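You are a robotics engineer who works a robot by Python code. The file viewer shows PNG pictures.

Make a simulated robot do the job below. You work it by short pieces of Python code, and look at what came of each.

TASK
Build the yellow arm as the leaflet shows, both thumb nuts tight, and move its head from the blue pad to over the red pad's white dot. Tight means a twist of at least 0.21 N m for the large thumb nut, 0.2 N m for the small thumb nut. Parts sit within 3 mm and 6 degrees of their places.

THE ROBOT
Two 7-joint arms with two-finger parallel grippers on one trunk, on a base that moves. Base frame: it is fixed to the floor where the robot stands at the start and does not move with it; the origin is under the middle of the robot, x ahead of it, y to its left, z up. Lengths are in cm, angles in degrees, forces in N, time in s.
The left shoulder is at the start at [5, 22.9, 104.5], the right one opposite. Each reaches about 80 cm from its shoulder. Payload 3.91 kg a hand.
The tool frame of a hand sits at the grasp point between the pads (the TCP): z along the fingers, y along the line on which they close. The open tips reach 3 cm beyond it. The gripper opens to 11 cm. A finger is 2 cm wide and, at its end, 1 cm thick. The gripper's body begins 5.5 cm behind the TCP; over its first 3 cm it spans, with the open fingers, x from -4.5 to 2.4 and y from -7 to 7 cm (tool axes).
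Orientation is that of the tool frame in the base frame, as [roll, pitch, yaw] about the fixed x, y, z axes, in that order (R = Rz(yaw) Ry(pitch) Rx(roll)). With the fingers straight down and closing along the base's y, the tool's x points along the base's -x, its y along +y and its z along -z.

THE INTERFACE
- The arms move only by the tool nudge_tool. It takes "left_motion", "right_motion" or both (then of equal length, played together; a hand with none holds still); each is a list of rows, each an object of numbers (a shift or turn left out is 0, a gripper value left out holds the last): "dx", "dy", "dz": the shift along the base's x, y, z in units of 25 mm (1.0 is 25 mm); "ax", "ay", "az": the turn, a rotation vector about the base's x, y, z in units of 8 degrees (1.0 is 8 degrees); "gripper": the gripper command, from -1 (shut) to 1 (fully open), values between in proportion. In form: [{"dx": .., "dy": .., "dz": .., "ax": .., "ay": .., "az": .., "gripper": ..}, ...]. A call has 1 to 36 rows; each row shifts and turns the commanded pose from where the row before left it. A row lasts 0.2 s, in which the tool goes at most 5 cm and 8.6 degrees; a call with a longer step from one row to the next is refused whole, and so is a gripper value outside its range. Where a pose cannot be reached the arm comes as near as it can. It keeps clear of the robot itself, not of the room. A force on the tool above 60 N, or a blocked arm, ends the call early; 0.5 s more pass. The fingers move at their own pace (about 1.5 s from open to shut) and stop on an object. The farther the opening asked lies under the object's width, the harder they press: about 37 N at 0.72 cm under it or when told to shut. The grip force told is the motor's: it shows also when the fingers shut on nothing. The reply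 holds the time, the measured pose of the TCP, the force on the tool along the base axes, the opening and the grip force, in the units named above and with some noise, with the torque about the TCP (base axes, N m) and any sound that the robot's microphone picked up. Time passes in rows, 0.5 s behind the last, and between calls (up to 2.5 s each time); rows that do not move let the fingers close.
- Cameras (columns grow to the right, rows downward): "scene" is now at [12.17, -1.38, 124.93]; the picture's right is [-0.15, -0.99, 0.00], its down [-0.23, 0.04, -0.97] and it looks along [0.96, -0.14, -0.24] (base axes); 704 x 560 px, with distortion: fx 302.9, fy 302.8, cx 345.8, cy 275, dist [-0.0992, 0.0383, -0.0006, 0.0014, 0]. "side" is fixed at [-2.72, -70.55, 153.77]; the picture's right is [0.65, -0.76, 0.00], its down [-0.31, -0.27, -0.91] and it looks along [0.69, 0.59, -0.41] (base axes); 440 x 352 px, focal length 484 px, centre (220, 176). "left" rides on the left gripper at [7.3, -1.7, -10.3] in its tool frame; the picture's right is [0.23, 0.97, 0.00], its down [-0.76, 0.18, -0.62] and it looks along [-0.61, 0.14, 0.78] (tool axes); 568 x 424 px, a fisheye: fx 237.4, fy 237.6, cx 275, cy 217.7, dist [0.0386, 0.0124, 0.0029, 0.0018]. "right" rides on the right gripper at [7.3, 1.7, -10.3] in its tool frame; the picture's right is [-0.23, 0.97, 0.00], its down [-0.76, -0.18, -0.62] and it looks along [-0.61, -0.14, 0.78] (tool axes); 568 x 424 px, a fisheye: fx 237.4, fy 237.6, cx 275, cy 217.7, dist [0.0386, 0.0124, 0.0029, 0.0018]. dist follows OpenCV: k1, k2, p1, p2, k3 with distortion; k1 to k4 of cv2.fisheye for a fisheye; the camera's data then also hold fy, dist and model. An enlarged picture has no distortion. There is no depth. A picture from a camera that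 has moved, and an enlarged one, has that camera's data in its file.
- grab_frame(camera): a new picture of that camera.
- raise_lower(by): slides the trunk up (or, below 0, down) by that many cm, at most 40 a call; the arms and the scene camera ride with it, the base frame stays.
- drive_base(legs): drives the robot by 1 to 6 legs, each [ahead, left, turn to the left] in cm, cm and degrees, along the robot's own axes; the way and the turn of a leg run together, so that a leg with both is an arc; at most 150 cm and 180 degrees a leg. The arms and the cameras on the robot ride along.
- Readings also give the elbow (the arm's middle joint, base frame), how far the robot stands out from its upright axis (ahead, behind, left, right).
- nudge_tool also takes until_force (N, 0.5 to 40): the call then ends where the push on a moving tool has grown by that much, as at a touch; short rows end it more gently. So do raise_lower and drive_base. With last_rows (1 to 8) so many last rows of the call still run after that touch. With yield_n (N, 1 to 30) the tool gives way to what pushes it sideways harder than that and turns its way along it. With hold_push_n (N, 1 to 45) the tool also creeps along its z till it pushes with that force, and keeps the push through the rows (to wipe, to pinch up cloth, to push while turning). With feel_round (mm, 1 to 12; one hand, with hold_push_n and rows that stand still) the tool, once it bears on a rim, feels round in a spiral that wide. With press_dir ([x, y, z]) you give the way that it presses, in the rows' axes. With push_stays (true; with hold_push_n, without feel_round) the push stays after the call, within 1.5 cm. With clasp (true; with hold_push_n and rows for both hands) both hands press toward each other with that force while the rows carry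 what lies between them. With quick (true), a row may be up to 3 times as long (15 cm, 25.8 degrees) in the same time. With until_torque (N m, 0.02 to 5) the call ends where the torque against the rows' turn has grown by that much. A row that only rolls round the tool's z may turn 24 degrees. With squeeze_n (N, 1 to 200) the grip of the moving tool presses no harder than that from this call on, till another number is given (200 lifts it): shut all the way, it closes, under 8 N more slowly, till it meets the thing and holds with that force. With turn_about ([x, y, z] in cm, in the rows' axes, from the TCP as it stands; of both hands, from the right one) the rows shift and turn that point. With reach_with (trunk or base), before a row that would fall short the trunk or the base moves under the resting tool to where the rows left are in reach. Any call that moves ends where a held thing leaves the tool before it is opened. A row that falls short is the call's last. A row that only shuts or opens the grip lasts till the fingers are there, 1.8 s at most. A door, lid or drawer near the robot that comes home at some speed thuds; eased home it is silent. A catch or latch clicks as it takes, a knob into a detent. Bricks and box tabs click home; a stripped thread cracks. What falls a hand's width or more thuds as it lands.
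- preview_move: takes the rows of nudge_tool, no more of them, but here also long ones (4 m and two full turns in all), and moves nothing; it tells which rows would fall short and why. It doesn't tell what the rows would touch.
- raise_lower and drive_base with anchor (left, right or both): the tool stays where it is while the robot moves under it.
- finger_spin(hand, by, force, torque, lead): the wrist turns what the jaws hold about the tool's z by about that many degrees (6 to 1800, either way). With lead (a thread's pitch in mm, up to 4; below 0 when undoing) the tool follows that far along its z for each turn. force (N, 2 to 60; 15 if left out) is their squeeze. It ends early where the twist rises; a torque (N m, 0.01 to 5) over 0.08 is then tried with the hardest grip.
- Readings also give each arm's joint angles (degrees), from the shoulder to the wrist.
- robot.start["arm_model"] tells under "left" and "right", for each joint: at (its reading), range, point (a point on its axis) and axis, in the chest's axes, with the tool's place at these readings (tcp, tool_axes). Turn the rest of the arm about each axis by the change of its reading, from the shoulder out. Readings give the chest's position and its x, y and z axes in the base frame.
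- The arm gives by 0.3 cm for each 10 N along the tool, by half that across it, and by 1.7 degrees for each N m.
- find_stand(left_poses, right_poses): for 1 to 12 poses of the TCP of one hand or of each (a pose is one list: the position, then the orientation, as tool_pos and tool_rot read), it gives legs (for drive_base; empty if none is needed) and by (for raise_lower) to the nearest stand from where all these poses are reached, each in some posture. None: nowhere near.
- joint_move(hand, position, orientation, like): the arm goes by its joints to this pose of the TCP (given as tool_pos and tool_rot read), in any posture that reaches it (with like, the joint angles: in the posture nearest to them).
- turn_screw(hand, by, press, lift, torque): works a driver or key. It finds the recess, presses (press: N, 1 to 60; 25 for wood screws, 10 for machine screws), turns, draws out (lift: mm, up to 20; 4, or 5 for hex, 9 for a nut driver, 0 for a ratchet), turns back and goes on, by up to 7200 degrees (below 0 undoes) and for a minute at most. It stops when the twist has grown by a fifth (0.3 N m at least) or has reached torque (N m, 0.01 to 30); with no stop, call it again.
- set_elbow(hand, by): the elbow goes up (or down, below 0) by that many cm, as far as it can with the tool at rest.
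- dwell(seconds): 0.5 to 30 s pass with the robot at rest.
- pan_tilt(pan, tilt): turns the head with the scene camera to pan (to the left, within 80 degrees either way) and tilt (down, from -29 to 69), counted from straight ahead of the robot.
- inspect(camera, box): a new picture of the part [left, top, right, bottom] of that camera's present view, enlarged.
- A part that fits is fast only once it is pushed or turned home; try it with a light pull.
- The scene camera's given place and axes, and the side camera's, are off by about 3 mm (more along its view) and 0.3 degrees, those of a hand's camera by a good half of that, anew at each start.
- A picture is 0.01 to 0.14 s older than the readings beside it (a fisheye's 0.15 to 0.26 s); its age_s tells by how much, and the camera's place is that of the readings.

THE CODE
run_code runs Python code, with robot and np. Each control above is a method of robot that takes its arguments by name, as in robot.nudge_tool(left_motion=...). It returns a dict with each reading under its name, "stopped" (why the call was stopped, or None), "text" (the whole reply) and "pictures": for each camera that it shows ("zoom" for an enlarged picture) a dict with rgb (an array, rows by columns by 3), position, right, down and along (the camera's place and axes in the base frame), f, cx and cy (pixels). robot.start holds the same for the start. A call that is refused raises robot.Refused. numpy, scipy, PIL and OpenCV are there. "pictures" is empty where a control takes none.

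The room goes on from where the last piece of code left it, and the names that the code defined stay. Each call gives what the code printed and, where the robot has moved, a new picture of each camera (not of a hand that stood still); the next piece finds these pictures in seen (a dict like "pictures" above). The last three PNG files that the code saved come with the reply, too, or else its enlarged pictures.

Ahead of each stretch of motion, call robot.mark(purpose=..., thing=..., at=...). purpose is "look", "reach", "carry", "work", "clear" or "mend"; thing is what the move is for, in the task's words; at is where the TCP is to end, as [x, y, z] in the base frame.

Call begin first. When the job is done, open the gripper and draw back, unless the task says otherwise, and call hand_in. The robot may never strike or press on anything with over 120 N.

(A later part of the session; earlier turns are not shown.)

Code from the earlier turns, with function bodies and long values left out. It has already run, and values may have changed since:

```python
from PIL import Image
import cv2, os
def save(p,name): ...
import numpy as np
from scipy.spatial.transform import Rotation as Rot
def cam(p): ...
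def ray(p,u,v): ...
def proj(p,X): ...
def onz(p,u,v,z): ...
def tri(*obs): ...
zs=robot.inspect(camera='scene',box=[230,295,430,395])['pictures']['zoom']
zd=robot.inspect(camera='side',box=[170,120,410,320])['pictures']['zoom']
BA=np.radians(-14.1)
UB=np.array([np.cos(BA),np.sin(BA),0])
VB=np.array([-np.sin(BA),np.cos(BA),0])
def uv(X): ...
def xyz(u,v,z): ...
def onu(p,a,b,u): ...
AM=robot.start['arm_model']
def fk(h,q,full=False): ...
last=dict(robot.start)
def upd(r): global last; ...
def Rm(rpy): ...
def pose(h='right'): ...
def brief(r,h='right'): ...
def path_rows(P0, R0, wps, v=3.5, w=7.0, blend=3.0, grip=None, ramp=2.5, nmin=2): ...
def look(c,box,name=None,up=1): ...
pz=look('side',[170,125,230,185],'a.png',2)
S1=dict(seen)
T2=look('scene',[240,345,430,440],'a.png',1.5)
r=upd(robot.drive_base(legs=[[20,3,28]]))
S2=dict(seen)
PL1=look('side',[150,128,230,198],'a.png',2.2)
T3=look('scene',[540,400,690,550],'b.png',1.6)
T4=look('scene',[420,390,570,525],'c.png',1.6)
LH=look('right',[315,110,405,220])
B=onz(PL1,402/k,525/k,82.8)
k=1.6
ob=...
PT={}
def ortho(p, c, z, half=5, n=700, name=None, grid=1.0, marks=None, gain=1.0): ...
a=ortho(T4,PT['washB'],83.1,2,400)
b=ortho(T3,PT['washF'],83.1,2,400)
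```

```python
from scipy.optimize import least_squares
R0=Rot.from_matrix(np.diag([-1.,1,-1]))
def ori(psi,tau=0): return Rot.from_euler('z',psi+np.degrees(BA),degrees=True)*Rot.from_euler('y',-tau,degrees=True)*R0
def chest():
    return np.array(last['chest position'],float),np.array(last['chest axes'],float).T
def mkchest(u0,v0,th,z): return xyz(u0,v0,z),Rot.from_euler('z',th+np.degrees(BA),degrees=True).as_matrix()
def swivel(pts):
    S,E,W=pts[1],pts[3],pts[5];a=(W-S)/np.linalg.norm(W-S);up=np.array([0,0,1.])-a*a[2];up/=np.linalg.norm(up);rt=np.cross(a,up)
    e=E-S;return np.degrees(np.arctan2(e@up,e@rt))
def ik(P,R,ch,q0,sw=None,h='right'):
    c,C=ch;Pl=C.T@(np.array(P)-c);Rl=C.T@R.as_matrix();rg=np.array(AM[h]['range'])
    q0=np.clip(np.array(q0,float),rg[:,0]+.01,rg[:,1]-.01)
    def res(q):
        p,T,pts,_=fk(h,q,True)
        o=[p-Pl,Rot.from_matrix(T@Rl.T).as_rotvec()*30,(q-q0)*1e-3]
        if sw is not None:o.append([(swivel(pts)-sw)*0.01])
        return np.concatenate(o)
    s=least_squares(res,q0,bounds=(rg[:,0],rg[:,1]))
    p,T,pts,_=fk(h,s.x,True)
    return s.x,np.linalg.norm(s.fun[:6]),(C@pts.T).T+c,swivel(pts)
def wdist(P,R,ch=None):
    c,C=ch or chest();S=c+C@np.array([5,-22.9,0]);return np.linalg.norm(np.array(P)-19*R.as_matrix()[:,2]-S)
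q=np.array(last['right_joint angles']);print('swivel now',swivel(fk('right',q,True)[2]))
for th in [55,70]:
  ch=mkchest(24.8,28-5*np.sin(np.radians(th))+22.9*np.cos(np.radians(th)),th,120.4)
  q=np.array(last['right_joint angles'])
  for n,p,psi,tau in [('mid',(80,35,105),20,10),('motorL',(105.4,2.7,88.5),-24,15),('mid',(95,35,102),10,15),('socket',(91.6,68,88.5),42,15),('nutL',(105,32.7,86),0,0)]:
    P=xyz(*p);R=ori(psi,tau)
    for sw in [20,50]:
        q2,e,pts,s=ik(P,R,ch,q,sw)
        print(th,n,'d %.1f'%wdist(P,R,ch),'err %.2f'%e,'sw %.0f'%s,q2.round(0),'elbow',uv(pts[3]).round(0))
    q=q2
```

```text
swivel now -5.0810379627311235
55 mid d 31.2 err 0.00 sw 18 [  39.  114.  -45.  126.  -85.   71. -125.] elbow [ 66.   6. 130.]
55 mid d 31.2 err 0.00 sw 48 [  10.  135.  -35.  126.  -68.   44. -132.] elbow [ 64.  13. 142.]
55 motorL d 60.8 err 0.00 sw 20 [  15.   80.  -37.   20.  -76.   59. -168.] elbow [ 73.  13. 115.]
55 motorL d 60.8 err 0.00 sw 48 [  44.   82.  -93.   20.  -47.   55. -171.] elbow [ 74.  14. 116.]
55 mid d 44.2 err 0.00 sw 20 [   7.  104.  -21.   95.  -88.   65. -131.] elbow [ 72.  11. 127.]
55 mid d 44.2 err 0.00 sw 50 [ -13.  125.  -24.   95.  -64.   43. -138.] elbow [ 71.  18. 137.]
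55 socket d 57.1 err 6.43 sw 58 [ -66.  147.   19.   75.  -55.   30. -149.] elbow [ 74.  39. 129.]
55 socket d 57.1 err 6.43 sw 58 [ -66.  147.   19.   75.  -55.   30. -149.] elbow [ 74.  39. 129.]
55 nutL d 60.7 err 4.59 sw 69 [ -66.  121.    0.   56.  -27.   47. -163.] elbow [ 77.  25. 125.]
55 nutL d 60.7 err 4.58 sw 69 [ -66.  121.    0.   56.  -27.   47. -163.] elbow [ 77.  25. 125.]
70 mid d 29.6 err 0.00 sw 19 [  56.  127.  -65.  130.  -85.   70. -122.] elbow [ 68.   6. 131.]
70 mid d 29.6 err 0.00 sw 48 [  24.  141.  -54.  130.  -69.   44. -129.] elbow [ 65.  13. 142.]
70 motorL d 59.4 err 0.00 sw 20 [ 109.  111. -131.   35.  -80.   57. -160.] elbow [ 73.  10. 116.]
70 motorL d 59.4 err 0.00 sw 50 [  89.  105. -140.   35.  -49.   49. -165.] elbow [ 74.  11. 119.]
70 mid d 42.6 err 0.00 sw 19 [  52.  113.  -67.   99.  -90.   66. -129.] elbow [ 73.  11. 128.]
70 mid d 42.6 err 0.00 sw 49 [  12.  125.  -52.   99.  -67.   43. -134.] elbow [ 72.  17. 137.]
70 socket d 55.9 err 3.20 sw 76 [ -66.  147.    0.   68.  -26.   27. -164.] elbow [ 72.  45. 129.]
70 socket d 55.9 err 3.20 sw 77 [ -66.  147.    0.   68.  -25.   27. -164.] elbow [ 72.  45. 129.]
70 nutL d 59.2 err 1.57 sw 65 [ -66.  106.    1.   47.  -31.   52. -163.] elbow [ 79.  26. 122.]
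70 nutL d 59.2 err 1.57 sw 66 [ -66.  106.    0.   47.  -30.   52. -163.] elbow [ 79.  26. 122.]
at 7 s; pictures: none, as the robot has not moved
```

```python
def leg_to(u0,v0,th):
    c,C=chest();h=np.arctan2(C[1,0],C[0,0]);d=(C.T@(xyz(u0,v0,0)-np.array([c[0],c[1],0])))[:2]
    t=np.radians(th)+BA-h
    if abs(t)<1e-4: return [float(d[0]),float(d[1]),0.]
    V=np.array([[np.sin(t),-(1-np.cos(t))],[1-np.cos(t),np.sin(t)]])/t
    a=np.linalg.solve(V,d);return [float(a[0]),float(a[1]),float(np.degrees(t))]
L=leg_to(24.8,31,70);print(L)
robot.mark(purpose='reach',thing='large grey motor',at=[71.5,50,120.4])
r=upd(robot.drive_base(legs=[L]));print(r['text']);print(uv(r['chest position']))
robot.mark(purpose='look',thing='tray and base plate',at=list(r['right_tool_pos']))
r=upd(robot.pan_tilt(pan=-68,tilt=32))
```

```text
[20.938329829845348, 3.476693691801626, 28.1766841783747]
clock: 9.3
left_tool_pos: [23.03, 64.92, 106.12]
left_tool_rot: [-180.0, 0.1, -124.0]
left_wrist_force: [-0.3, -0.5, 0.0]
left_moment: [-0.01, 0.0, 0.01]
left_width: 11.02
left_finger_force: 0.2
left_joint angles: [103.8, 83.2, -93.1, 138.2, -81.1, 95.8, -124.5]
left_elbow: [-7.0, 62.19, 121.84]
right_tool_pos: [71.44, 50.84, 120.46]
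right_tool_rot: [179.9, -0.1, -124.1]
right_wrist_force: [0.1, -0.1, 0.2]
right_moment: [-0.03, 0.01, 0.01]
right_width: 11.0
right_finger_force: 0.1
right_joint angles: [108.1, 39.7, -79.5, 95.0, -73.3, 110.3, -120.3]
right_elbow: [81.78, 24.76, 128.25]
trunk travel left (down, up): [-42.4, 7.9]
robot x, y, heading: [31.83, 23.91, 56.1]
stands out: [49.2, 29.5, 59.6, 47.9]
chest position: [31.59, 23.88, 120.49]
chest axes: [[0.559, 0.8292, 0.0002], [-0.8292, 0.559, 0.0002], [0.0, -0.0003, 1.0]]
head pan, tilt: [-8.5, 13.6]
[ 24.82  30.86 120.49]
at 11 s; pictures: scene, right, left, side
```

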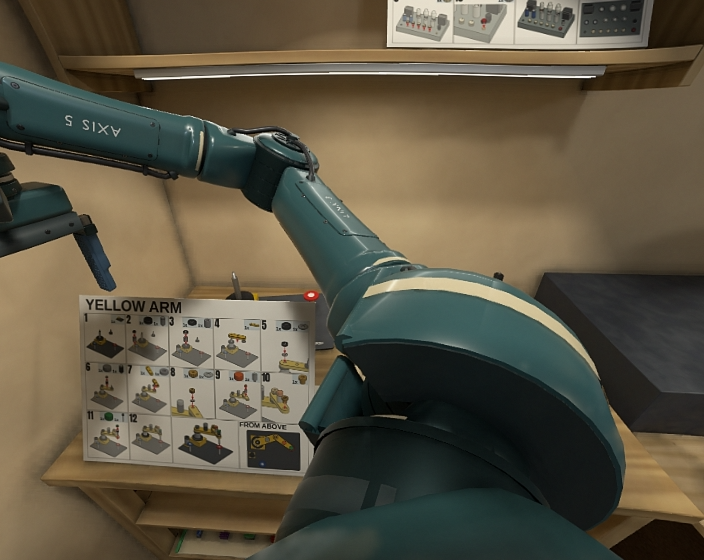

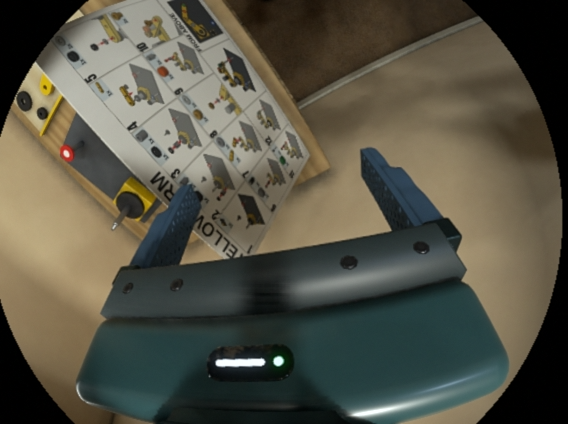

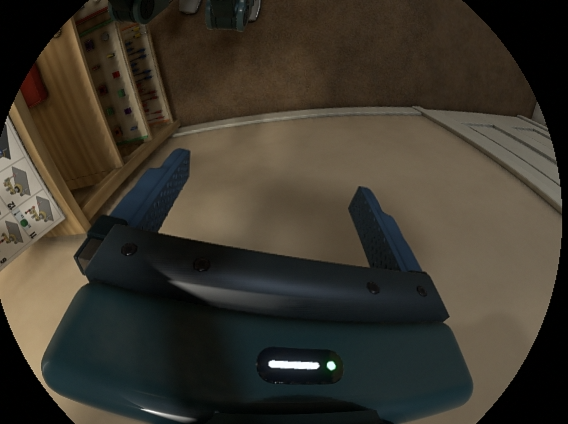

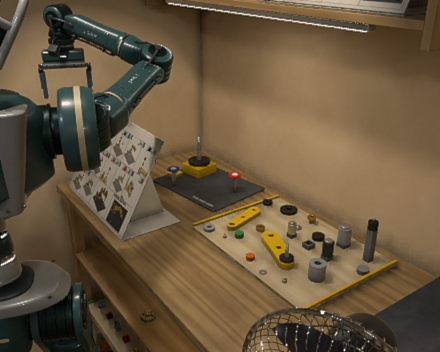

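```python
S3=dict(seen)
LP=look('scene',[160,395,315,480],'a.png',1.5)
PH=look('right',[95,165,165,240],'b.png',1.4)
PS=look('scene',[205,262,330,315]);
PL2=look('side',[152,130,228,191],'c.png',2.4)
```

```text
at 11 s; pictures: a.png, b.png, c.png
```

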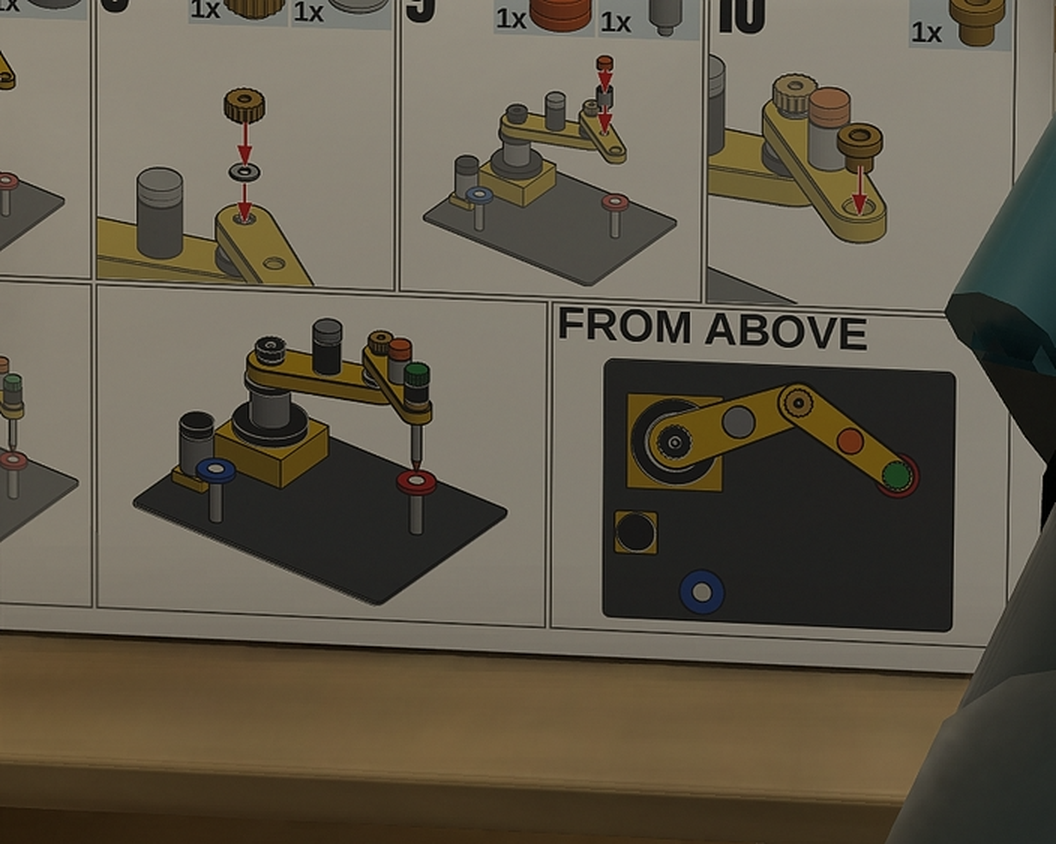

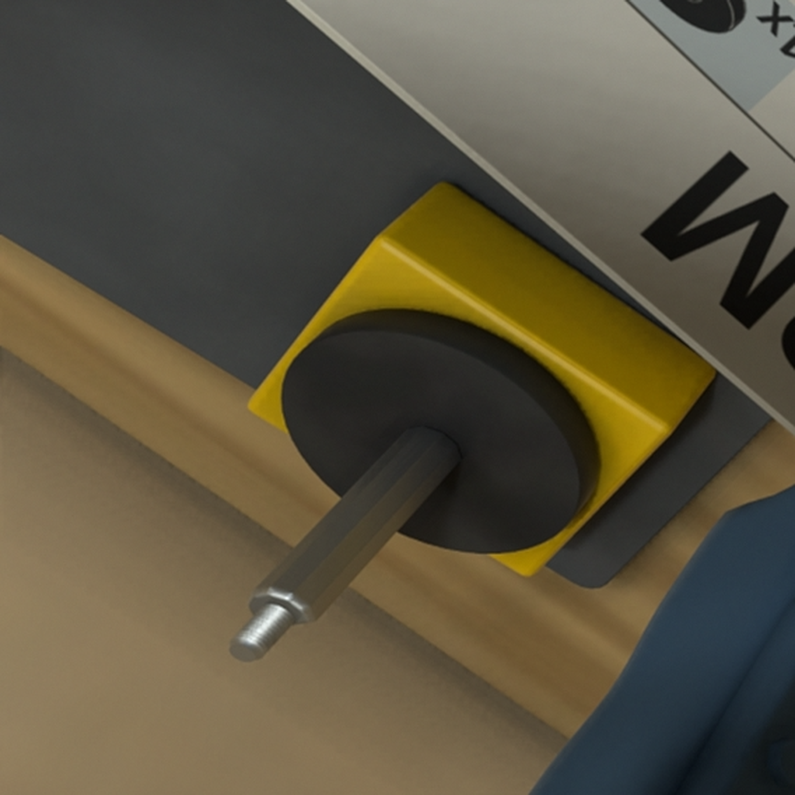

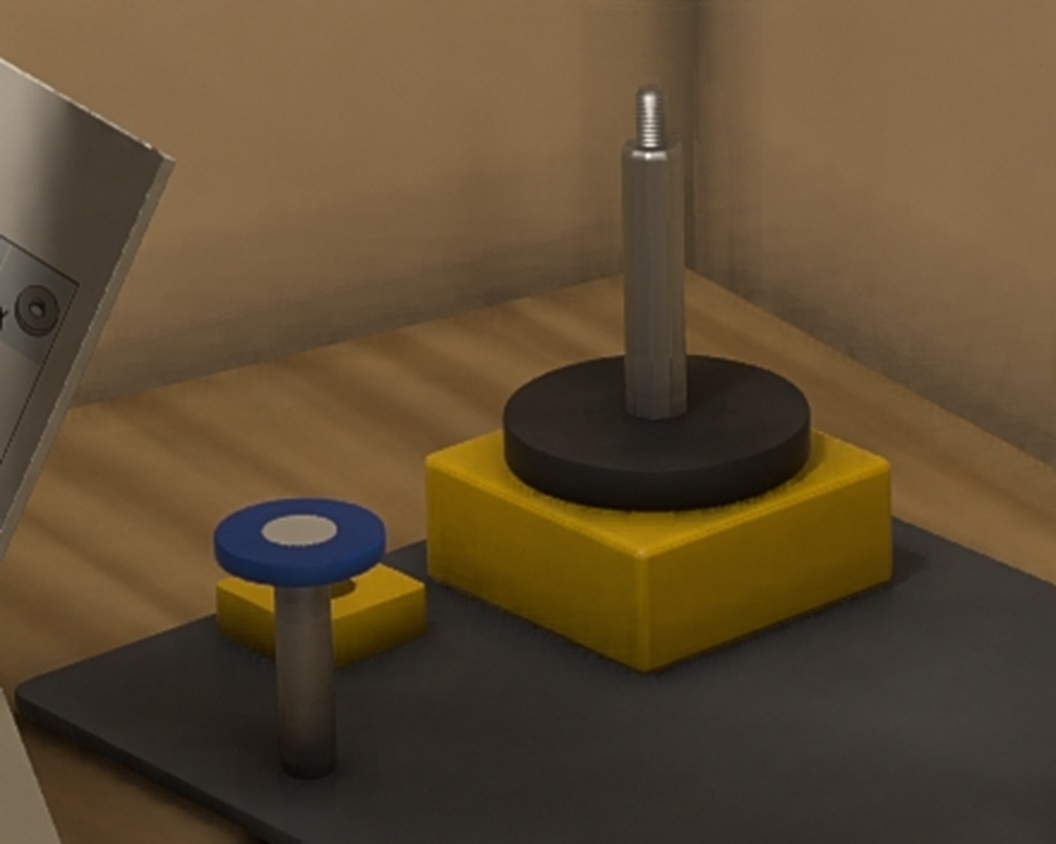

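```python
k=1.4
for n,a,b in [('post top',(245,651),(650,92)),('shaft top',(279,603),(652,146)),('blkFR',(384,238),(648,553)),('blkFL',(668,430),(427,461)),('blkBR',(249,407),(890,462)),('blkFRb',(443,183),(648,672))]:
    X,e=tri((PH,a[0]/k,a[1]/k),(PL2,b[0]/2.4,b[1]/2.4));print(n,uv(X),e)
def segd(A,B,Q):
    t=np.clip((Q-A)@(B-A)/((B-A)@(B-A)),0,1);return np.linalg.norm(Q-(A+t[:,None]*(B-A)),axis=1).min()
LEAF=np.array([xyz(59+15*a,v,82+26.3*a) for a in np.linspace(0,1,16) for v in np.linspace(40.7,82.8,22)])
def clear(q,ch=None):
    c,C=ch or chest();p,T,pts,_=fk('right',q,True);W=(C@pts.T).T+c;p=C@p+c;T=C@T
    camp=p+T@np.array([8,1.7,-11.3])
    caps=[(W[1],W[3],6.0),(W[3],W[3]+.01,7),(W[3],W[5],5.5),(W[5],p-T[:,2]*9,6),(p-T[:,2]*7+T[:,1]*5,p-T[:,2]*7-T[:,1]*5,3.5),(camp,camp+.01,3),(p+T[:,2]*3,p-T[:,2]*5,3)]
    leaf=min(segd(A,B,LEAF)-r for A,B,r in caps)
    wall=min(115-max(uv(A)[0],uv(B)[0])-r for A,B,r in caps)
    lw=min(86-max(uv(A)[1],uv(B)[1])-r for A,B,r in caps)
    shelf=min([139.5-max(A[2],B[2])-r for A,B,r in caps if max(uv(A)[0],uv(B)[0])+r>89]+[99])
    return dict(leaf=round(leaf,1),wall=round(wall,1),left=round(lw,1),shelf=round(shelf,1),tcp=uv(p).round(0))
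q=np.array(last['right_joint angles'])
Rg=ori(-45,15);zt=Rg.as_matrix()[:,2]
G=xyz(105.8,2.76,88.0)-zt*1.4
Ppre=G-zt*9
print(uv(G),wdist(G,Rg),wdist(Ppre,Rg))
for sw in [0,20,40]:
    q2,e,pts,s=ik(Ppre,Rg,chest(),[100,111,-120,35,100,-57,20],sw);print(sw,e,q2.round(0))
q2,e,pts,s=ik(Ppre,Rg,chest(),[100,111,-120,35,100,-57,20],15)
for a in np.linspace(0,1,11): print(clear(q+(q2-q)*a))
```

```text
post top [101.2   66.5   96.03] [0.06, 0.06]
shaft top [101.03  66.29  94.58] [0.16, 0.16]
blkFR [97.64 61.64 85.76] [0.22, 0.22]
blkFL [96.37 70.14 85.75] [0.11, 0.11]
blkBR [105.98  62.82  85.87] [0.14, 0.14]
blkFRb [97.59 61.59 82.55] [0.14, 0.14]
[105.54   3.02  89.35] 59.38591531013785 56.02766197691786
0 0.0002870087061730295 [ 98. 118. -99.  55.  76. -77.  54.]
20 0.00029835682267064076 [ 78. 117. -99.  55.  93. -68.  55.]
40 0.00030458379106752993 [ 58. 115. -99.  55. 112. -59.  53.]
{'leaf': np.float64(13.2), 'wall': np.float64(34.6), 'left': np.float64(13.2), 'shelf': 99, 'tcp': array([ 57.,  67., 120.])}
{'leaf': np.float64(11.5), 'wall': np.float64(32.3), 'left': np.float64(11.0), 'shelf': 99, 'tcp': array([ 56.,  69., 120.])}
{'leaf': np.float64(10.4), 'wall': np.float64(30.6), 'left': np.float64(8.7), 'shelf': 99, 'tcp': array([ 59.,  71., 123.])}
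{'leaf': np.float64(10.4), 'wall': np.float64(28.9), 'left': np.float64(6.6), 'shelf': 99, 'tcp': array([ 66.,  75., 127.])}
{'leaf': np.float64(11.5), 'wall': np.float64(22.1), 'left': np.float64(5.2), 'shelf': np.float64(1.9), 'tcp': array([ 79.,  75., 129.])}
{'leaf': np.float64(12.7), 'wall': np.float64(10.9), 'left': np.float64(9.3), 'shelf': np.float64(5.3), 'tcp': array([ 94.,  71., 127.])}
{'leaf': np.float64(14.6), 'wall': np.float64(2.5), 'left': np.float64(19.9), 'shelf': np.float64(9.0), 'tcp': array([108.,  61., 122.])}
{'leaf': np.float64(17.7), 'wall': np.float64(-7.1), 'left': np.float64(35.8), 'shelf': np.float64(13.7), 'tcp': array([117.,  46., 115.])}
{'leaf': np.float64(20.3), 'wall': np.float64(-8.6), 'left': np.float64(49.6), 'shelf': np.float64(13.7), 'tcp': array([118.,  29., 107.])}
{'leaf': np.float64(22.2), 'wall': np.float64(-2.7), 'left': np.float64(52.1), 'shelf': np.float64(13.3), 'tcp': array([113.,  15., 101.])}
{'leaf': np.float64(23.7), 'wall': np.float64(5.4), 'left': np.float64(52.1), 'shelf': np.float64(12.5), 'tcp': array([104.,   5.,  98.])}
at 11 s; pictures: none, as the robot has not moved
```

```python
P,R=pose()
rows=path_rows(P,R,[(xyz(82,31,119),ori(12,5)),(Ppre,Rg)],blend=10)
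print(len(rows))
def pv(rows):
    t=robot.preview_move(right_motion=rows)['text'];print('preview:',t);return 'every row is in reach' in t
pv(rows)
```

```text
27
preview: right hand would fall short: row 9, 10, 11, 12, 13, 14, 15, 16, 17, 18, 19, 20, 21, 22, 23, 24, 25, 26, 27 (row 9: joint 1, 6 at its end (1 is at the shoulder); short by 1.1 cm and 1.0 degrees; another posture of the arm reaches the last pose; with reach_with the robot looks for a place from which the rows are in reach)
at 11 s; pictures: scene, side
```

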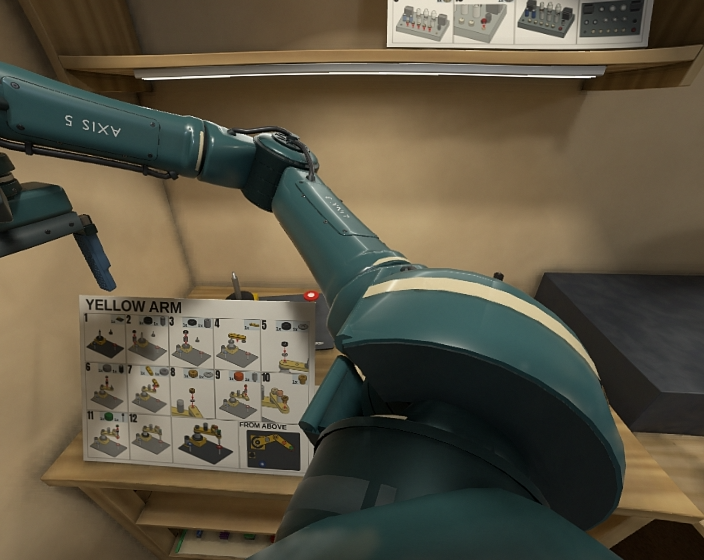

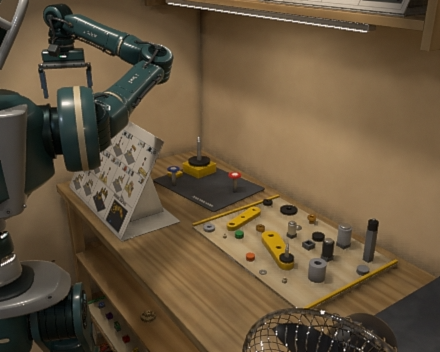

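```python
def clr(q,ch=None):
    d=clear(q,ch);return ' '.join('%s %s'%(k,(np.round(v,1))) for k,v in d.items())
q2,e,pts,s=ik(Ppre,Rg,chest(),[100,111,-100,55,-104,77,-126],0);print(q2.round(0),e)
for a in np.linspace(0,1,11): print(clr(q+(q2-q)*a))
```

```text
[  98.  118.  -99.   55. -104.   77. -126.] 2.2227675288720595e-05
leaf 13.2 wall 34.6 left 13.2 shelf 99 tcp [ 57.  67. 120.]
leaf 10.0 wall 32.4 left 12.8 shelf 99 tcp [ 64.  67. 119.]
leaf 4.0 wall 30.7 left 13.1 shelf 99 tcp [ 71.  67. 118.]
leaf 3.6 wall 29.0 left 15.2 shelf 99 tcp [ 79.  64. 116.]
leaf 9.6 wall 22.2 left 19.0 shelf 1.5 tcp [ 87.  60. 113.]
leaf 14.1 wall 16.0 left 24.7 shelf 4.2 tcp [ 93.  54. 111.]
leaf 16.1 wall 10.8 left 32.1 shelf 7.0 tcp [ 99.  47. 108.]
leaf 18.2 wall 7.0 left 40.9 shelf 9.8 tcp [103.  37. 105.]
leaf 20.2 wall 5.0 left 51.0 shelf 12.5 tcp [106.  27. 102.]
leaf 22.0 wall 4.1 left 52.1 shelf 15.0 tcp [106.  16. 100.]
leaf 23.4 wall 5.4 left 52.1 shelf 15.7 tcp [104.   5.  98.]
at 11 s; pictures: none, as the robot has not moved
```

```python
def minclear(qa,qb,n=12):
    ds=[clear(qa+(qb-qa)*a) for a in np.linspace(0,1,n)]
    return {k:float(min(d[k] for d in ds)) for k in ['leaf','wall','left','shelf']},np.array([d['tcp'] for d in ds])
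for qm in [[110,95,-92,110,-95,88,-123],[118,95,-95,110,-95,85,-123],[120,95,-90,110,-100,85,-123],[105,95,-85,112,-100,85,-123]]:
    qm=np.array(qm,float)
    a,ta=minclear(q,qm);b,tb=minclear(qm,q2)
    p,T=fk('right',qm);c,C=chest()
    print(qm,a,b,'z axis',uv(C@T[:,2]));print(ta[::2].tolist(),tb[::2].tolist())
```

```text
[ 110.   95.  -92.  110.  -95.   88. -123.] {'leaf': 2.4, 'wall': 25.6, 'left': 13.2, 'shelf': 4.3} {'leaf': 8.3, 'wall': 5.1, 'left': 29.3, 'shelf': 4.3} z axis [ 0.19  0.32 -0.93]
[[57.0, 67.0, 120.0], [63.0, 66.0, 119.0], [69.0, 64.0, 118.0], [74.0, 61.0, 116.0], [79.0, 58.0, 115.0], [83.0, 53.0, 113.0]] [[85.0, 51.0, 112.0], [92.0, 47.0, 109.0], [97.0, 40.0, 106.0], [102.0, 31.0, 103.0], [104.0, 21.0, 101.0], [105.0, 10.0, 99.0]]
[ 118.   95.  -95.  110.  -95.   85. -123.] {'leaf': 4.6, 'wall': 25.5, 'left': 13.2, 'shelf': 2.0} {'leaf': 9.3, 'wall': 5.1, 'left': 28.8, 'shelf': 2.0} z axis [ 0.22  0.44 -0.87]
[[57.0, 67.0, 120.0], [63.0, 66.0, 120.0], [69.0, 64.0, 120.0], [74.0, 62.0, 119.0], [79.0, 58.0, 117.0], [83.0, 55.0, 116.0]] [[85.0, 53.0, 115.0], [92.0, 48.0, 111.0], [98.0, 41.0, 108.0], [102.0, 33.0, 104.0], [105.0, 22.0, 101.0], [105.0, 11.0, 99.0]]
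[ 120.   95.  -90.  110. -100.   85. -123.] {'leaf': 7.3, 'wall': 24.2, 'left': 13.2, 'shelf': -1.3} {'leaf': 13.0, 'wall': 5.0, 'left': 28.8, 'shelf': -1.3} z axis [ 0.34  0.52 -0.79]
[[57.0, 67.0, 120.0], [63.0, 66.0, 121.0], [69.0, 65.0, 121.0], [75.0, 62.0, 121.0], [80.0, 59.0, 121.0], [85.0, 55.0, 120.0]] [[87.0, 53.0, 120.0], [94.0, 48.0, 115.0], [99.0, 41.0, 111.0], [103.0, 33.0, 106.0], [105.0, 22.0, 102.0], [105.0, 11.0, 99.0]]
[ 105.   95.  -85.  112. -100.   85. -123.] {'leaf': 2.8, 'wall': 25.4, 'left': 13.2, 'shelf': 15.2} {'leaf': 9.0, 'wall': 5.0, 'left': 28.8, 'shelf': 4.2} z axis [ 0.3   0.38 -0.88]
[[57.0, 67.0, 120.0], [63.0, 66.0, 119.0], [69.0, 65.0, 118.0], [74.0, 62.0, 117.0], [79.0, 59.0, 116.0], [84.0, 55.0, 114.0]] [[86.0, 52.0, 114.0], [93.0, 47.0, 111.0], [98.0, 40.0, 108.0], [103.0, 32.0, 105.0], [105.0, 21.0, 101.0], [105.0, 10.0, 99.0]]
at 11 s; pictures: none, as the robot has not moved
```

```python
def simrows(rows,q,ch,h='right',sub=4,k0=0.0,lam=1e-3):
    c,C=ch;rg=np.array(AM[h]['range']);q=np.array(q,float);p,T=fk(h,q);Pd=p.copy();Rd=Rot.from_matrix(T);out=[q.copy()];errs=[]
    for r in rows:
        d=C.T@np.array([r.get('dx',0),r.get('dy',0),r.get('dz',0)])*2.5/sub;a=C.T@np.radians(np.array([r.get('ax',0),r.get('ay',0),r.get('az',0)])*8)/sub
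        for s in range(sub):
            Pd=Pd+d;Rd=Rot.from_rotvec(a)*Rd
            for it in range(3):
                p,T,pts,ax=fk(h,q,True)
                J=np.vstack([np.cross(ax,p-pts).T/100,ax.T*0.3]);e=np.concatenate([(Pd-p)/100,(Rd*Rot.from_matrix(T).inv()).as_rotvec()*0.3])
                dq=J.T@np.linalg.solve(J@J.T+lam**2*np.eye(6),e)
                q=np.clip(q+np.degrees(dq),rg[:,0],rg[:,1])
        out.append(q.copy());errs.append(np.linalg.norm(fk(h,q)[0]-Pd))
    return np.array(out),np.array(errs)
rl=path_rows([47.23,16.7,108.28],R0,[([29,30,90],None)])
o,e=simrows(rl,AM['left']['at'],(np.array([0,0,104.45]),np.eye(3)),'left');print(o[-1].round(1),'real [103.7, 83.1, -92.8, 138.3, -81.0, 95.9, -124.4]')
o,e=simrows(rows,q,chest());print(o[::2].round(0),e.round(1))
P,R=pose()
for wp in [[(xyz(74,52,118),ori(45,15)),(xyz(88,36,106),ori(15,20)),(Ppre,Rg)],[(xyz(78,55,118),ori(45,20)),(xyz(90,40,104),ori(15,20)),(Ppre,Rg)]]:
    rr=path_rows(P,R,wp,blend=8);pv(rr)
    o,e=simrows(rr,q,chest());print(o[::2].round(0),e.round(1))
```

```text
[  91.4   83.1  -80.3  138.3  -81.7   97.2 -124.3] real [103.7, 83.1, -92.8, 138.3, -81.0, 95.9, -124.4]
[[ 108.   40.  -80.   95.  -73.  110. -120.]
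 [ 108.   45.  -79.  100.  -72.  111. -117.]
 [ 110.   57.  -78.  109.  -71.  112. -110.]
 [ 111.   69.  -78.  116.  -70.  115. -107.]
 [ 117.   81.  -81.  120.  -70.  115. -106.]
 [ 121.   92.  -81.  120.  -73.  115. -108.]
 [ 102.  103.  -62.  118.  -76.  115. -114.]
 [  85.  117.  -55.  115.  -78.  114. -122.]
 [  86.  124.  -62.  111.  -85.  109. -125.]
 [  86.  128.  -70.  105.  -91.  102. -126.]
 [  87.  129.  -78.   97.  -96.   95. -126.]
 [  88.  128.  -84.   86.  -99.   88. -125.]
 [  90.  124.  -91.   72. -101.   81. -124.]
 [  93.  119.  -98.   57. -101.   76. -125.]] [0.  0.  0.  0.  0.  0.  0.5 1.1 2.  3.  3.8 3.2 0.9 0.  0.  0.  0.  0.  0.  0.  0.  0.  0.  0.  0.  0.  0. ]
preview: every row is in reach
[[ 108.   40.  -80.   95.  -73.  110. -120.]
 [ 108.   45.  -79.  100.  -74.  110. -118.]
 [ 109.   58.  -79.  109.  -77.  110. -116.]
 [ 109.   70.  -79.  116.  -81.  109. -116.]
 [ 109.   83.  -79.  121.  -86.  108. -118.]
 [ 107.   94.  -80.  123.  -92.  105. -120.]
 [ 105.  105.  -84.  124.  -98.  100. -122.]
 [ 103.  113.  -87.  122. -104.   94. -124.]
 [ 102.  120.  -91.  117. -107.   90. -124.]
 [ 101.  125.  -92.  111. -109.   88. -124.]
 [ 101.  127.  -93.  101. -110.   87. -124.]
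 [ 102.  127.  -95.   90. -111.   85. -124.]
 [ 103.  124.  -96.   74. -111.   83. -124.]
 [ 104.  119.  -98.   57. -110.   81. -127.]] [0. 0. 0. 0. 0. 0. 0. 0. 0. 0. 0. 0. 0. 0. 0. 0. 0. 0. 0. 0. 0. 0. 0. 0. 0. 0. 0.]
preview: every row is in reach
[[ 108.   40.  -80.   95.  -73.  110. -120.]
 [ 108.   45.  -80.   99.  -75.  110. -120.]
 [ 109.   57.  -80.  106.  -80.  109. -119.]
 [ 109.   68.  -80.  111.  -86.  107. -121.]
 [ 108.   79.  -80.  114.  -92.  104. -123.]
 [ 105.   89.  -82.  116.  -97.  100. -124.]
 [ 102.   98.  -85.  117. -101.   96. -123.]
 [ 100.  105.  -89.  116. -105.   90. -122.]
 [  98.  112.  -92.  113. -108.   86. -121.]
 [  98.  118.  -94.  108. -109.   84. -120.]
 [  98.  122.  -95.  102. -109.   83. -120.]
 [  98.  124.  -95.   92. -109.   82. -121.]
 [  98.  124.  -96.   80. -108.   81. -122.]
 [ 100.  121.  -98.   63. -107.   79. -124.]
 [ 100.  118.  -99.   55. -106.   78. -126.]] [0. 0. 0. 0. 0. 0. 0. 0. 0. 0. 0. 0. 0. 0. 0. 0. 0. 0. 0. 0. 0. 0. 0. 0. 0. 0. 0. 0.]
at 11 s; pictures: scene, side
```

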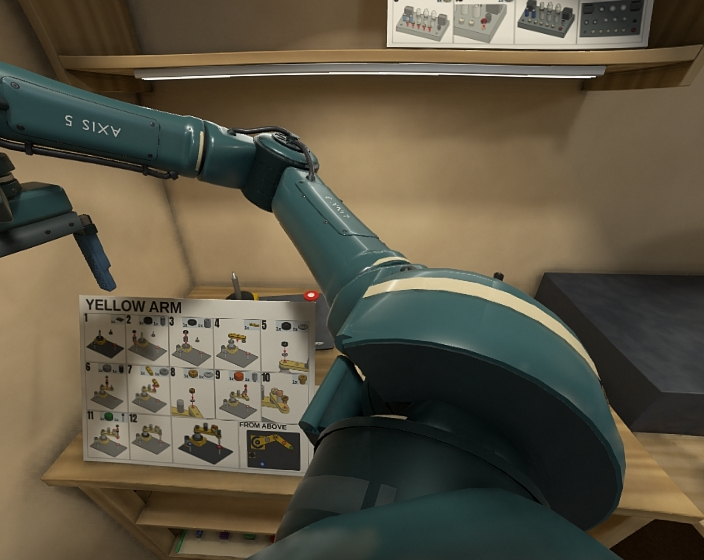

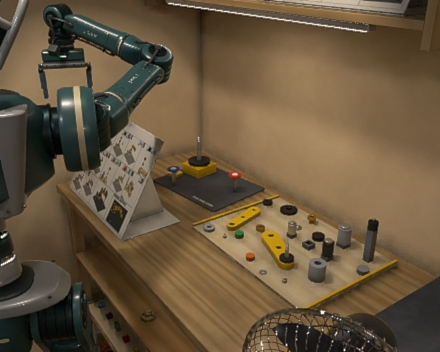

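```python
def gw(w): return float(np.clip(2*w/11-1,-1,1))
def check(rows,verbose=True):
    o,e=simrows(rows,last['right_joint angles'],chest(),sub=2)
    ds=[clear(x) for x in o]
    m={k:float(min(d[k] for d in ds)) for k in ['leaf','wall','left','shelf']}
    if verbose: print('rows',len(rows),'clear',m,'maxerr %.1f'%e.max(),'q end',o[-1].round(0))
    return m,e.max()
rr=path_rows(P,R,[(xyz(78,54,119),ori(45,20)),(xyz(92,37,106),ori(12,20)),(Ppre,Rg)],blend=8,grip=gw(5.8))
m,e=check(rr)
if pv(rr) and min(m.values())>3.5:
    robot.mark(purpose='reach',thing='large grey motor',at=list(G))
    r=upd(robot.nudge_tool(right_motion=rr));brief(r);print(Ppre,Rg.as_euler('xyz',degrees=True));print(r['text'])
```

```text
rows 27 clear {'leaf': 4.9, 'wall': 5.3, 'left': 13.2, 'shelf': 5.1} maxerr 0.0 q end [ 103.  118.  -99.   55. -109.   80. -127.]
preview: every row is in reach
t 16.9 pos [101.92 -20.84  98.19] uv [103.93   4.62  98.19] rot [179.9, 15.1, 120.8] F [0.3, -0.6, 0.4] M [-0.03, 0.02, -0.01] w 5.76 gf 0.0 
  q [106.0, 118.5, -97.8, 54.6, -111.7, 81.4, -127.4] elbow uv [ 70.7    6.37 116.2 ] chest [31.64, 23.9, 120.03] stopped None
[101.9  -20.79  98.05] [180.   15.  120.9]
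clock: 16.9
left_tool_pos: [22.93, 64.97, 106.03]
left_tool_rot: [180.0, 0.1, -123.9]
left_wrist_force: [-0.2, -0.2, -0.5]
left_moment: [0.0, 0.01, -0.02]
left_width: 11.02
left_finger_force: 0.0
left_joint angles: [107.6, 83.1, -96.4, 138.1, -80.5, 95.7, -124.5]
left_elbow: [-6.81, 62.75, 121.44]
right_tool_pos: [101.92, -20.84, 98.19]
right_tool_rot: [179.9, 15.1, 120.8]
right_wrist_force: [0.3, -0.6, 0.4]
right_moment: [-0.03, 0.02, -0.01]
right_width: 5.76
right_finger_force: 0.0
right_joint angles: [106.0, 118.5, -97.8, 54.6, -111.7, 81.4, -127.4]
right_elbow: [70.12, -11.05, 116.2]
right joints allow a turn about the tool's z of: [310.0, -40.0]
trunk travel left (down, up): [-42.4, 7.9]
robot x, y, heading: [31.86, 23.96, 56.1]
stands out: [33.8, 29.5, 59.6, 86.5]
chest position: [31.64, 23.9, 120.03]
chest axes: [[0.5586, 0.8294, 0.0], [-0.8294, 0.5586, 0.0], [0.0, 0.0, 1.0]]
head pan, tilt: [-67.9, 32.0]
at 17 s; pictures: scene, right, side
```

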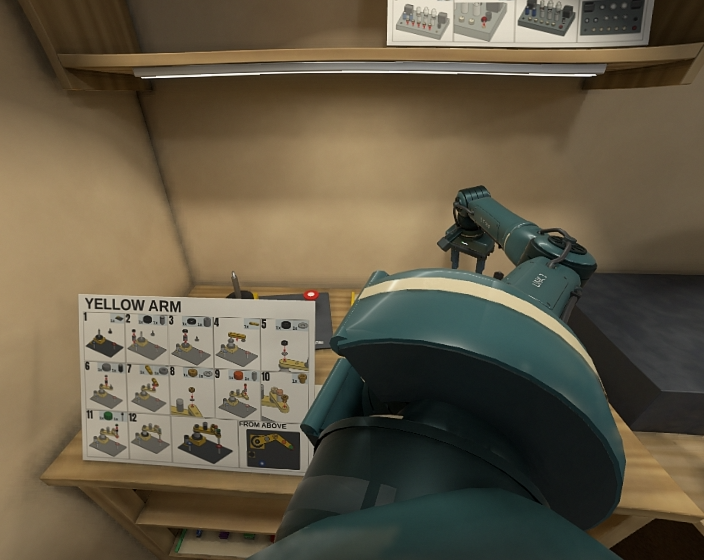

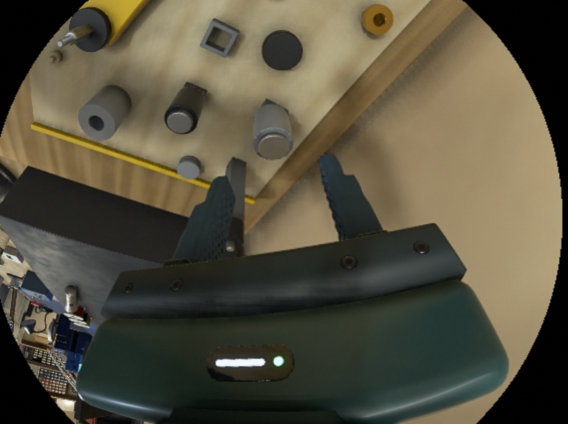

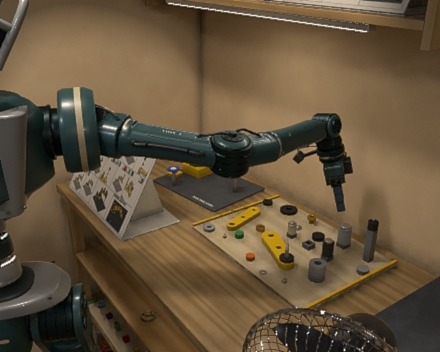

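```python
def lookat(X,half=3.0,c='right',name=None,up=1,minpx=47):
    p=robot.grab_frame(camera=c)['pictures'][c]
    px=proj(p,X);dist=np.linalg.norm(np.array(X)-p['position']);h=max(p['f']*half/dist,minpx if c=='right' else 30)
    return look(c,[px[0]-h,px[1]-h,px[0]+h,px[1]+h],name,up)
V={}
for n in ['motorL','capK','motorK','capG','spacer','bush']:
    V[n]=[lookat(PT[n],2.5)]
    print(n,V[n][0]['position'],V[n][0]['along']*1000,V[n][0]['f'])
Image.fromarray(np.vstack([np.hstack([V[n][0]['rgb'] for n in ['motorL','capK','motorK']]),np.hstack([V[n][0]['rgb'] for n in ['capG','spacer','bush']])])).save('a.png')
FG=look('right',[185,130,385,270],'b.png',1.5)
SD=look('side',[305,150,395,270],'c.png',2)
```

```text
motorL [ 98.35 -11.6  106.05] [ 283.7 -750.7 -596.7] 1295.0
capK [ 98.35 -11.6  106.05] [ 283.7 -750.7 -596.7] 867.8
motorK [ 98.35 -11.6  106.05] [ 283.7 -750.7 -596.7] 1033.8
capG [ 98.35 -11.6  106.05] [ 283.7 -750.7 -596.7] 1184.7
spacer [ 98.35 -11.6  106.05] [ 283.7 -750.7 -596.7] 675.0
Traceback (most recent call last):
  File "code28", line 8, in <module>
    V[n]=[lookat(PT[n],2.5)]
          ~~~~~~^^^^^^^^^^^
  File "code28", line 5, in lookat
    return look(c,[px[0]-h,px[1]-h,px[0]+h,px[1]+h],name,up)
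  File "code12", line 3, in look
    p=robot.inspect(camera=c,box=[int(round(b)) for b in box])['pictures']['zoom']
      ~~~~~~~~~~~~~^^^^^^^^^^^^^^^^^^^^^^^^^^^^^^^^^^^^^^^^^^^
Refused: -26 is not a number from 0 to 424
at 17 s; pictures: 094_zoom.png, 096_zoom.png, 098_zoom.png
```

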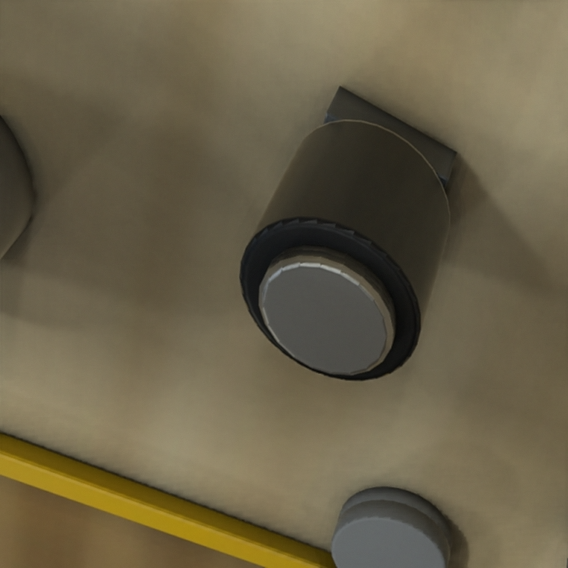

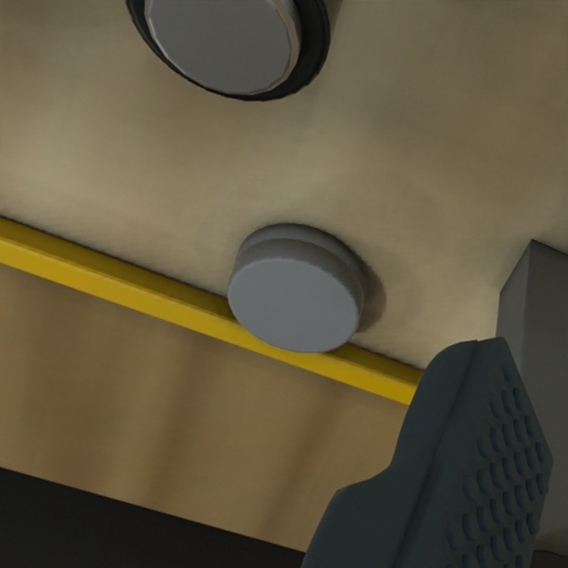

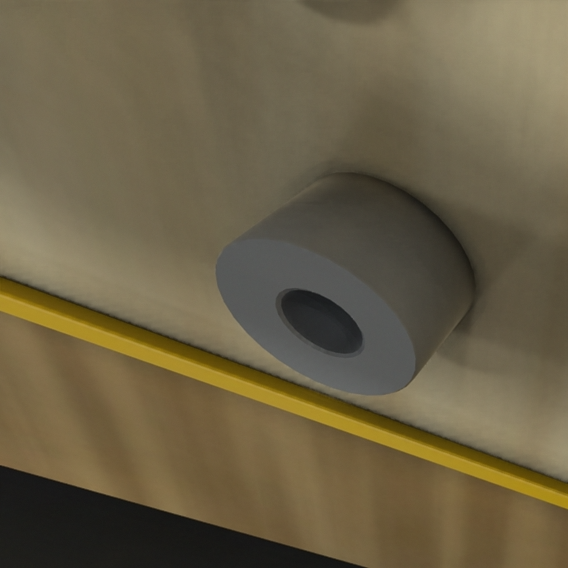

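```python
def lookat(X,half=3.0,c='right',name=None,up=1,minpx=40):
    p=robot.grab_frame(camera=c)['pictures'][c];H,W=p['rgb'].shape[:2]
    px=proj(p,X);dist=np.linalg.norm(np.array(X)-p['position']);h=max(p['f']*half/dist,minpx if c=='right' else 30)
    return look(c,[max(0,px[0]-h),max(0,px[1]-h),min(W,px[0]+h),min(H,px[1]+h)],name,up)
def sample(p,X,blur=0.8):
    px=proj(p,X.reshape(-1,3)).reshape(X.shape[:-1]+(2,)).astype(np.float32)
    im=cv2.GaussianBlur(p['rgb'].astype(np.float32),(0,0),blur)
    return cv2.remap(im,px[...,0],px[...,1],cv2.INTER_LINEAR,borderMode=cv2.BORDER_REPLICATE)
def fitcircle(p,c,r,search=0.5,dr=0.15,arc=None,fixr=False,sign=0):
    # circle in the level plane z=c[2]; returns centre, radius, rms, inlier share. sign>0: brighter outside
    c=np.array(c,float);th=np.radians(np.arange(0,360,3.0))
    if arc is not None: th=np.radians(np.concatenate([np.arange(a,b,2.0) for a,b in arc]))
    D=np.cos(th)[:,None]*UB+np.sin(th)[:,None]*VB
    st=0.0125;H=r+dr+search+0.2;n=int(2*H/st)+1;s=np.linspace(-H,H,n);U,Vv=np.meshgrid(s,s,indexing='ij')
    im=np.sqrt(sample(p,c+U[...,None]*UB+Vv[...,None]*VB)+4);im=cv2.GaussianBlur(im,(0,0),1.2)
    gu=np.gradient(im,axis=0);gv=np.gradient(im,axis=1);st=s[1]-s[0]
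    def g(u,v,t):
        i=np.clip(np.round((u+H)/st).astype(int),0,n-1);j=np.clip(np.round((v+H)/st).astype(int),0,n-1)
        G=gu[i,j]*np.cos(t)[...,None]+gv[i,j]*np.sin(t)[...,None]
        return np.linalg.norm(G,axis=-1) if sign==0 else np.maximum(0,sign*G.sum(-1))
    o=np.arange(-search,search+1e-6,0.025);best=(-1,)
    for rr in ([r] if fixr else np.arange(r-dr,r+dr+1e-6,0.025)):
        a,b,t=np.meshgrid(o,o,th[::2],indexing='ij');sc_=np.sqrt(g(a+rr*np.cos(t),b+rr*np.sin(t),t)).mean(-1)
        i=np.unravel_index(sc_.argmax(),sc_.shape)
        if sc_[i]>best[0]: best=(sc_[i],o[i[0]],o[i[1]],rr)
    _,a,b,rr=best
    for w in [0.06,0.04]:
        d=np.linspace(-w,w,21);t=np.repeat(th[:,None],21,1);G=g(a+(rr+d)*np.cos(t),b+(rr+d)*np.sin(t),t)
        Gm=np.maximum(G-0.6*G.max(1,keepdims=True),0)+1e-9;e=rr+(Gm*d).sum(1)/Gm.sum(1);wt=np.sqrt(np.minimum(G.max(1)/(np.median(G.max(1))+1e-9),1.5))
        pu=a+e*np.cos(th);pv_=b+e*np.sin(th)
        f=least_squares(lambda x:wt*(np.hypot(pu-x[0],pv_-x[1])-(r if fixr else x[2])),[a,b,rr],loss='cauchy',f_scale=0.01);a,b,rr=f.x
        if fixr: rr=r
    return c+a*UB+b*VB,rr,float(np.median(np.abs(f.fun)))
def overlay(p,circs,pts=[],up=1.0,gain=1.3):
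    im=np.clip(p['rgb']*gain,0,255).astype(np.uint8);im=cv2.resize(im,None,fx=up,fy=up,interpolation=cv2.INTER_CUBIC)
    t=np.radians(np.arange(0,360,8))
    for c,r in circs:
        X=np.array(c)+r*(np.cos(t)[:,None]*UB+np.sin(t)[:,None]*VB)
        for q_ in np.vstack([proj(p,X),proj(p,c)]):
            q_=(q_+.5)*up-.5
            if np.all(np.abs(q_)<5000): cv2.circle(im,(int(q_[0]*8),int(q_[1]*8)),8,(255,0,255),-1,cv2.LINE_AA,3)
    for X in pts:
        q_=(proj(p,X)+.5)*up-.5;cv2.drawMarker(im,(int(round(q_[0])),int(round(q_[1]))),(0,255,0),0,10,1)
    return im
def show(ims,name='a.png',cols=3,size=None):
    h=size or max(i.shape[0] for i in ims);ims=[cv2.resize(i,(int(i.shape[1]*h/i.shape[0]),h),interpolation=cv2.INTER_CUBIC) for i in ims]
    rows_=[np.hstack(ims[i:i+cols]) for i in range(0,len(ims),cols)];w=max(r.shape[1] for r in rows_)
    Image.fromarray(np.vstack([np.pad(r,((0,0),(0,w-r.shape[1]),(0,0))) for r in rows_])).save(name)
V['bush']=[lookat(PT['bush'],2.5)]
ims=[]
for n,r_ in [('motorL',1.3),('capK',1.7),('motorK',1.15),('capG',1.5),('spacer',2.1),('bush',1.3)]:
    c,rr,e=fitcircle(V[n][0],PT[n],r_,0.7,0.25);print(n,uv(c),'prior',uv(PT[n]),round(rr,3),round(e,3));ims.append(overlay(V[n][0],[(c,rr)]))
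show(ims)
FG=look('right',[185,130,385,270],'b.png',1.5)
SD=look('side',[305,150,395,270],'c.png',2)
```

```text
motorL [105.64   2.64  89.32] prior [105.83   2.76  89.32] 1.3 0.008
capK [102.81   9.1   84.2 ] prior [103.03   9.2   84.2 ] 1.771 0.006
motorK [97.51  1.12 88.91] prior [97.52  0.97 88.91] 1.064 0.004
capG [100.35  -8.44  84.  ] prior [100.76  -8.32  84.  ] 1.472 0.004
spacer [89.42 -3.42 87.04] prior [89.91 -3.31 87.04] 2.057 0.004
bush [107.49  16.33  85.03] prior [108.04  16.62  85.03] 1.321 0.011
at 17 s; pictures: a.png, b.png, c.png
```

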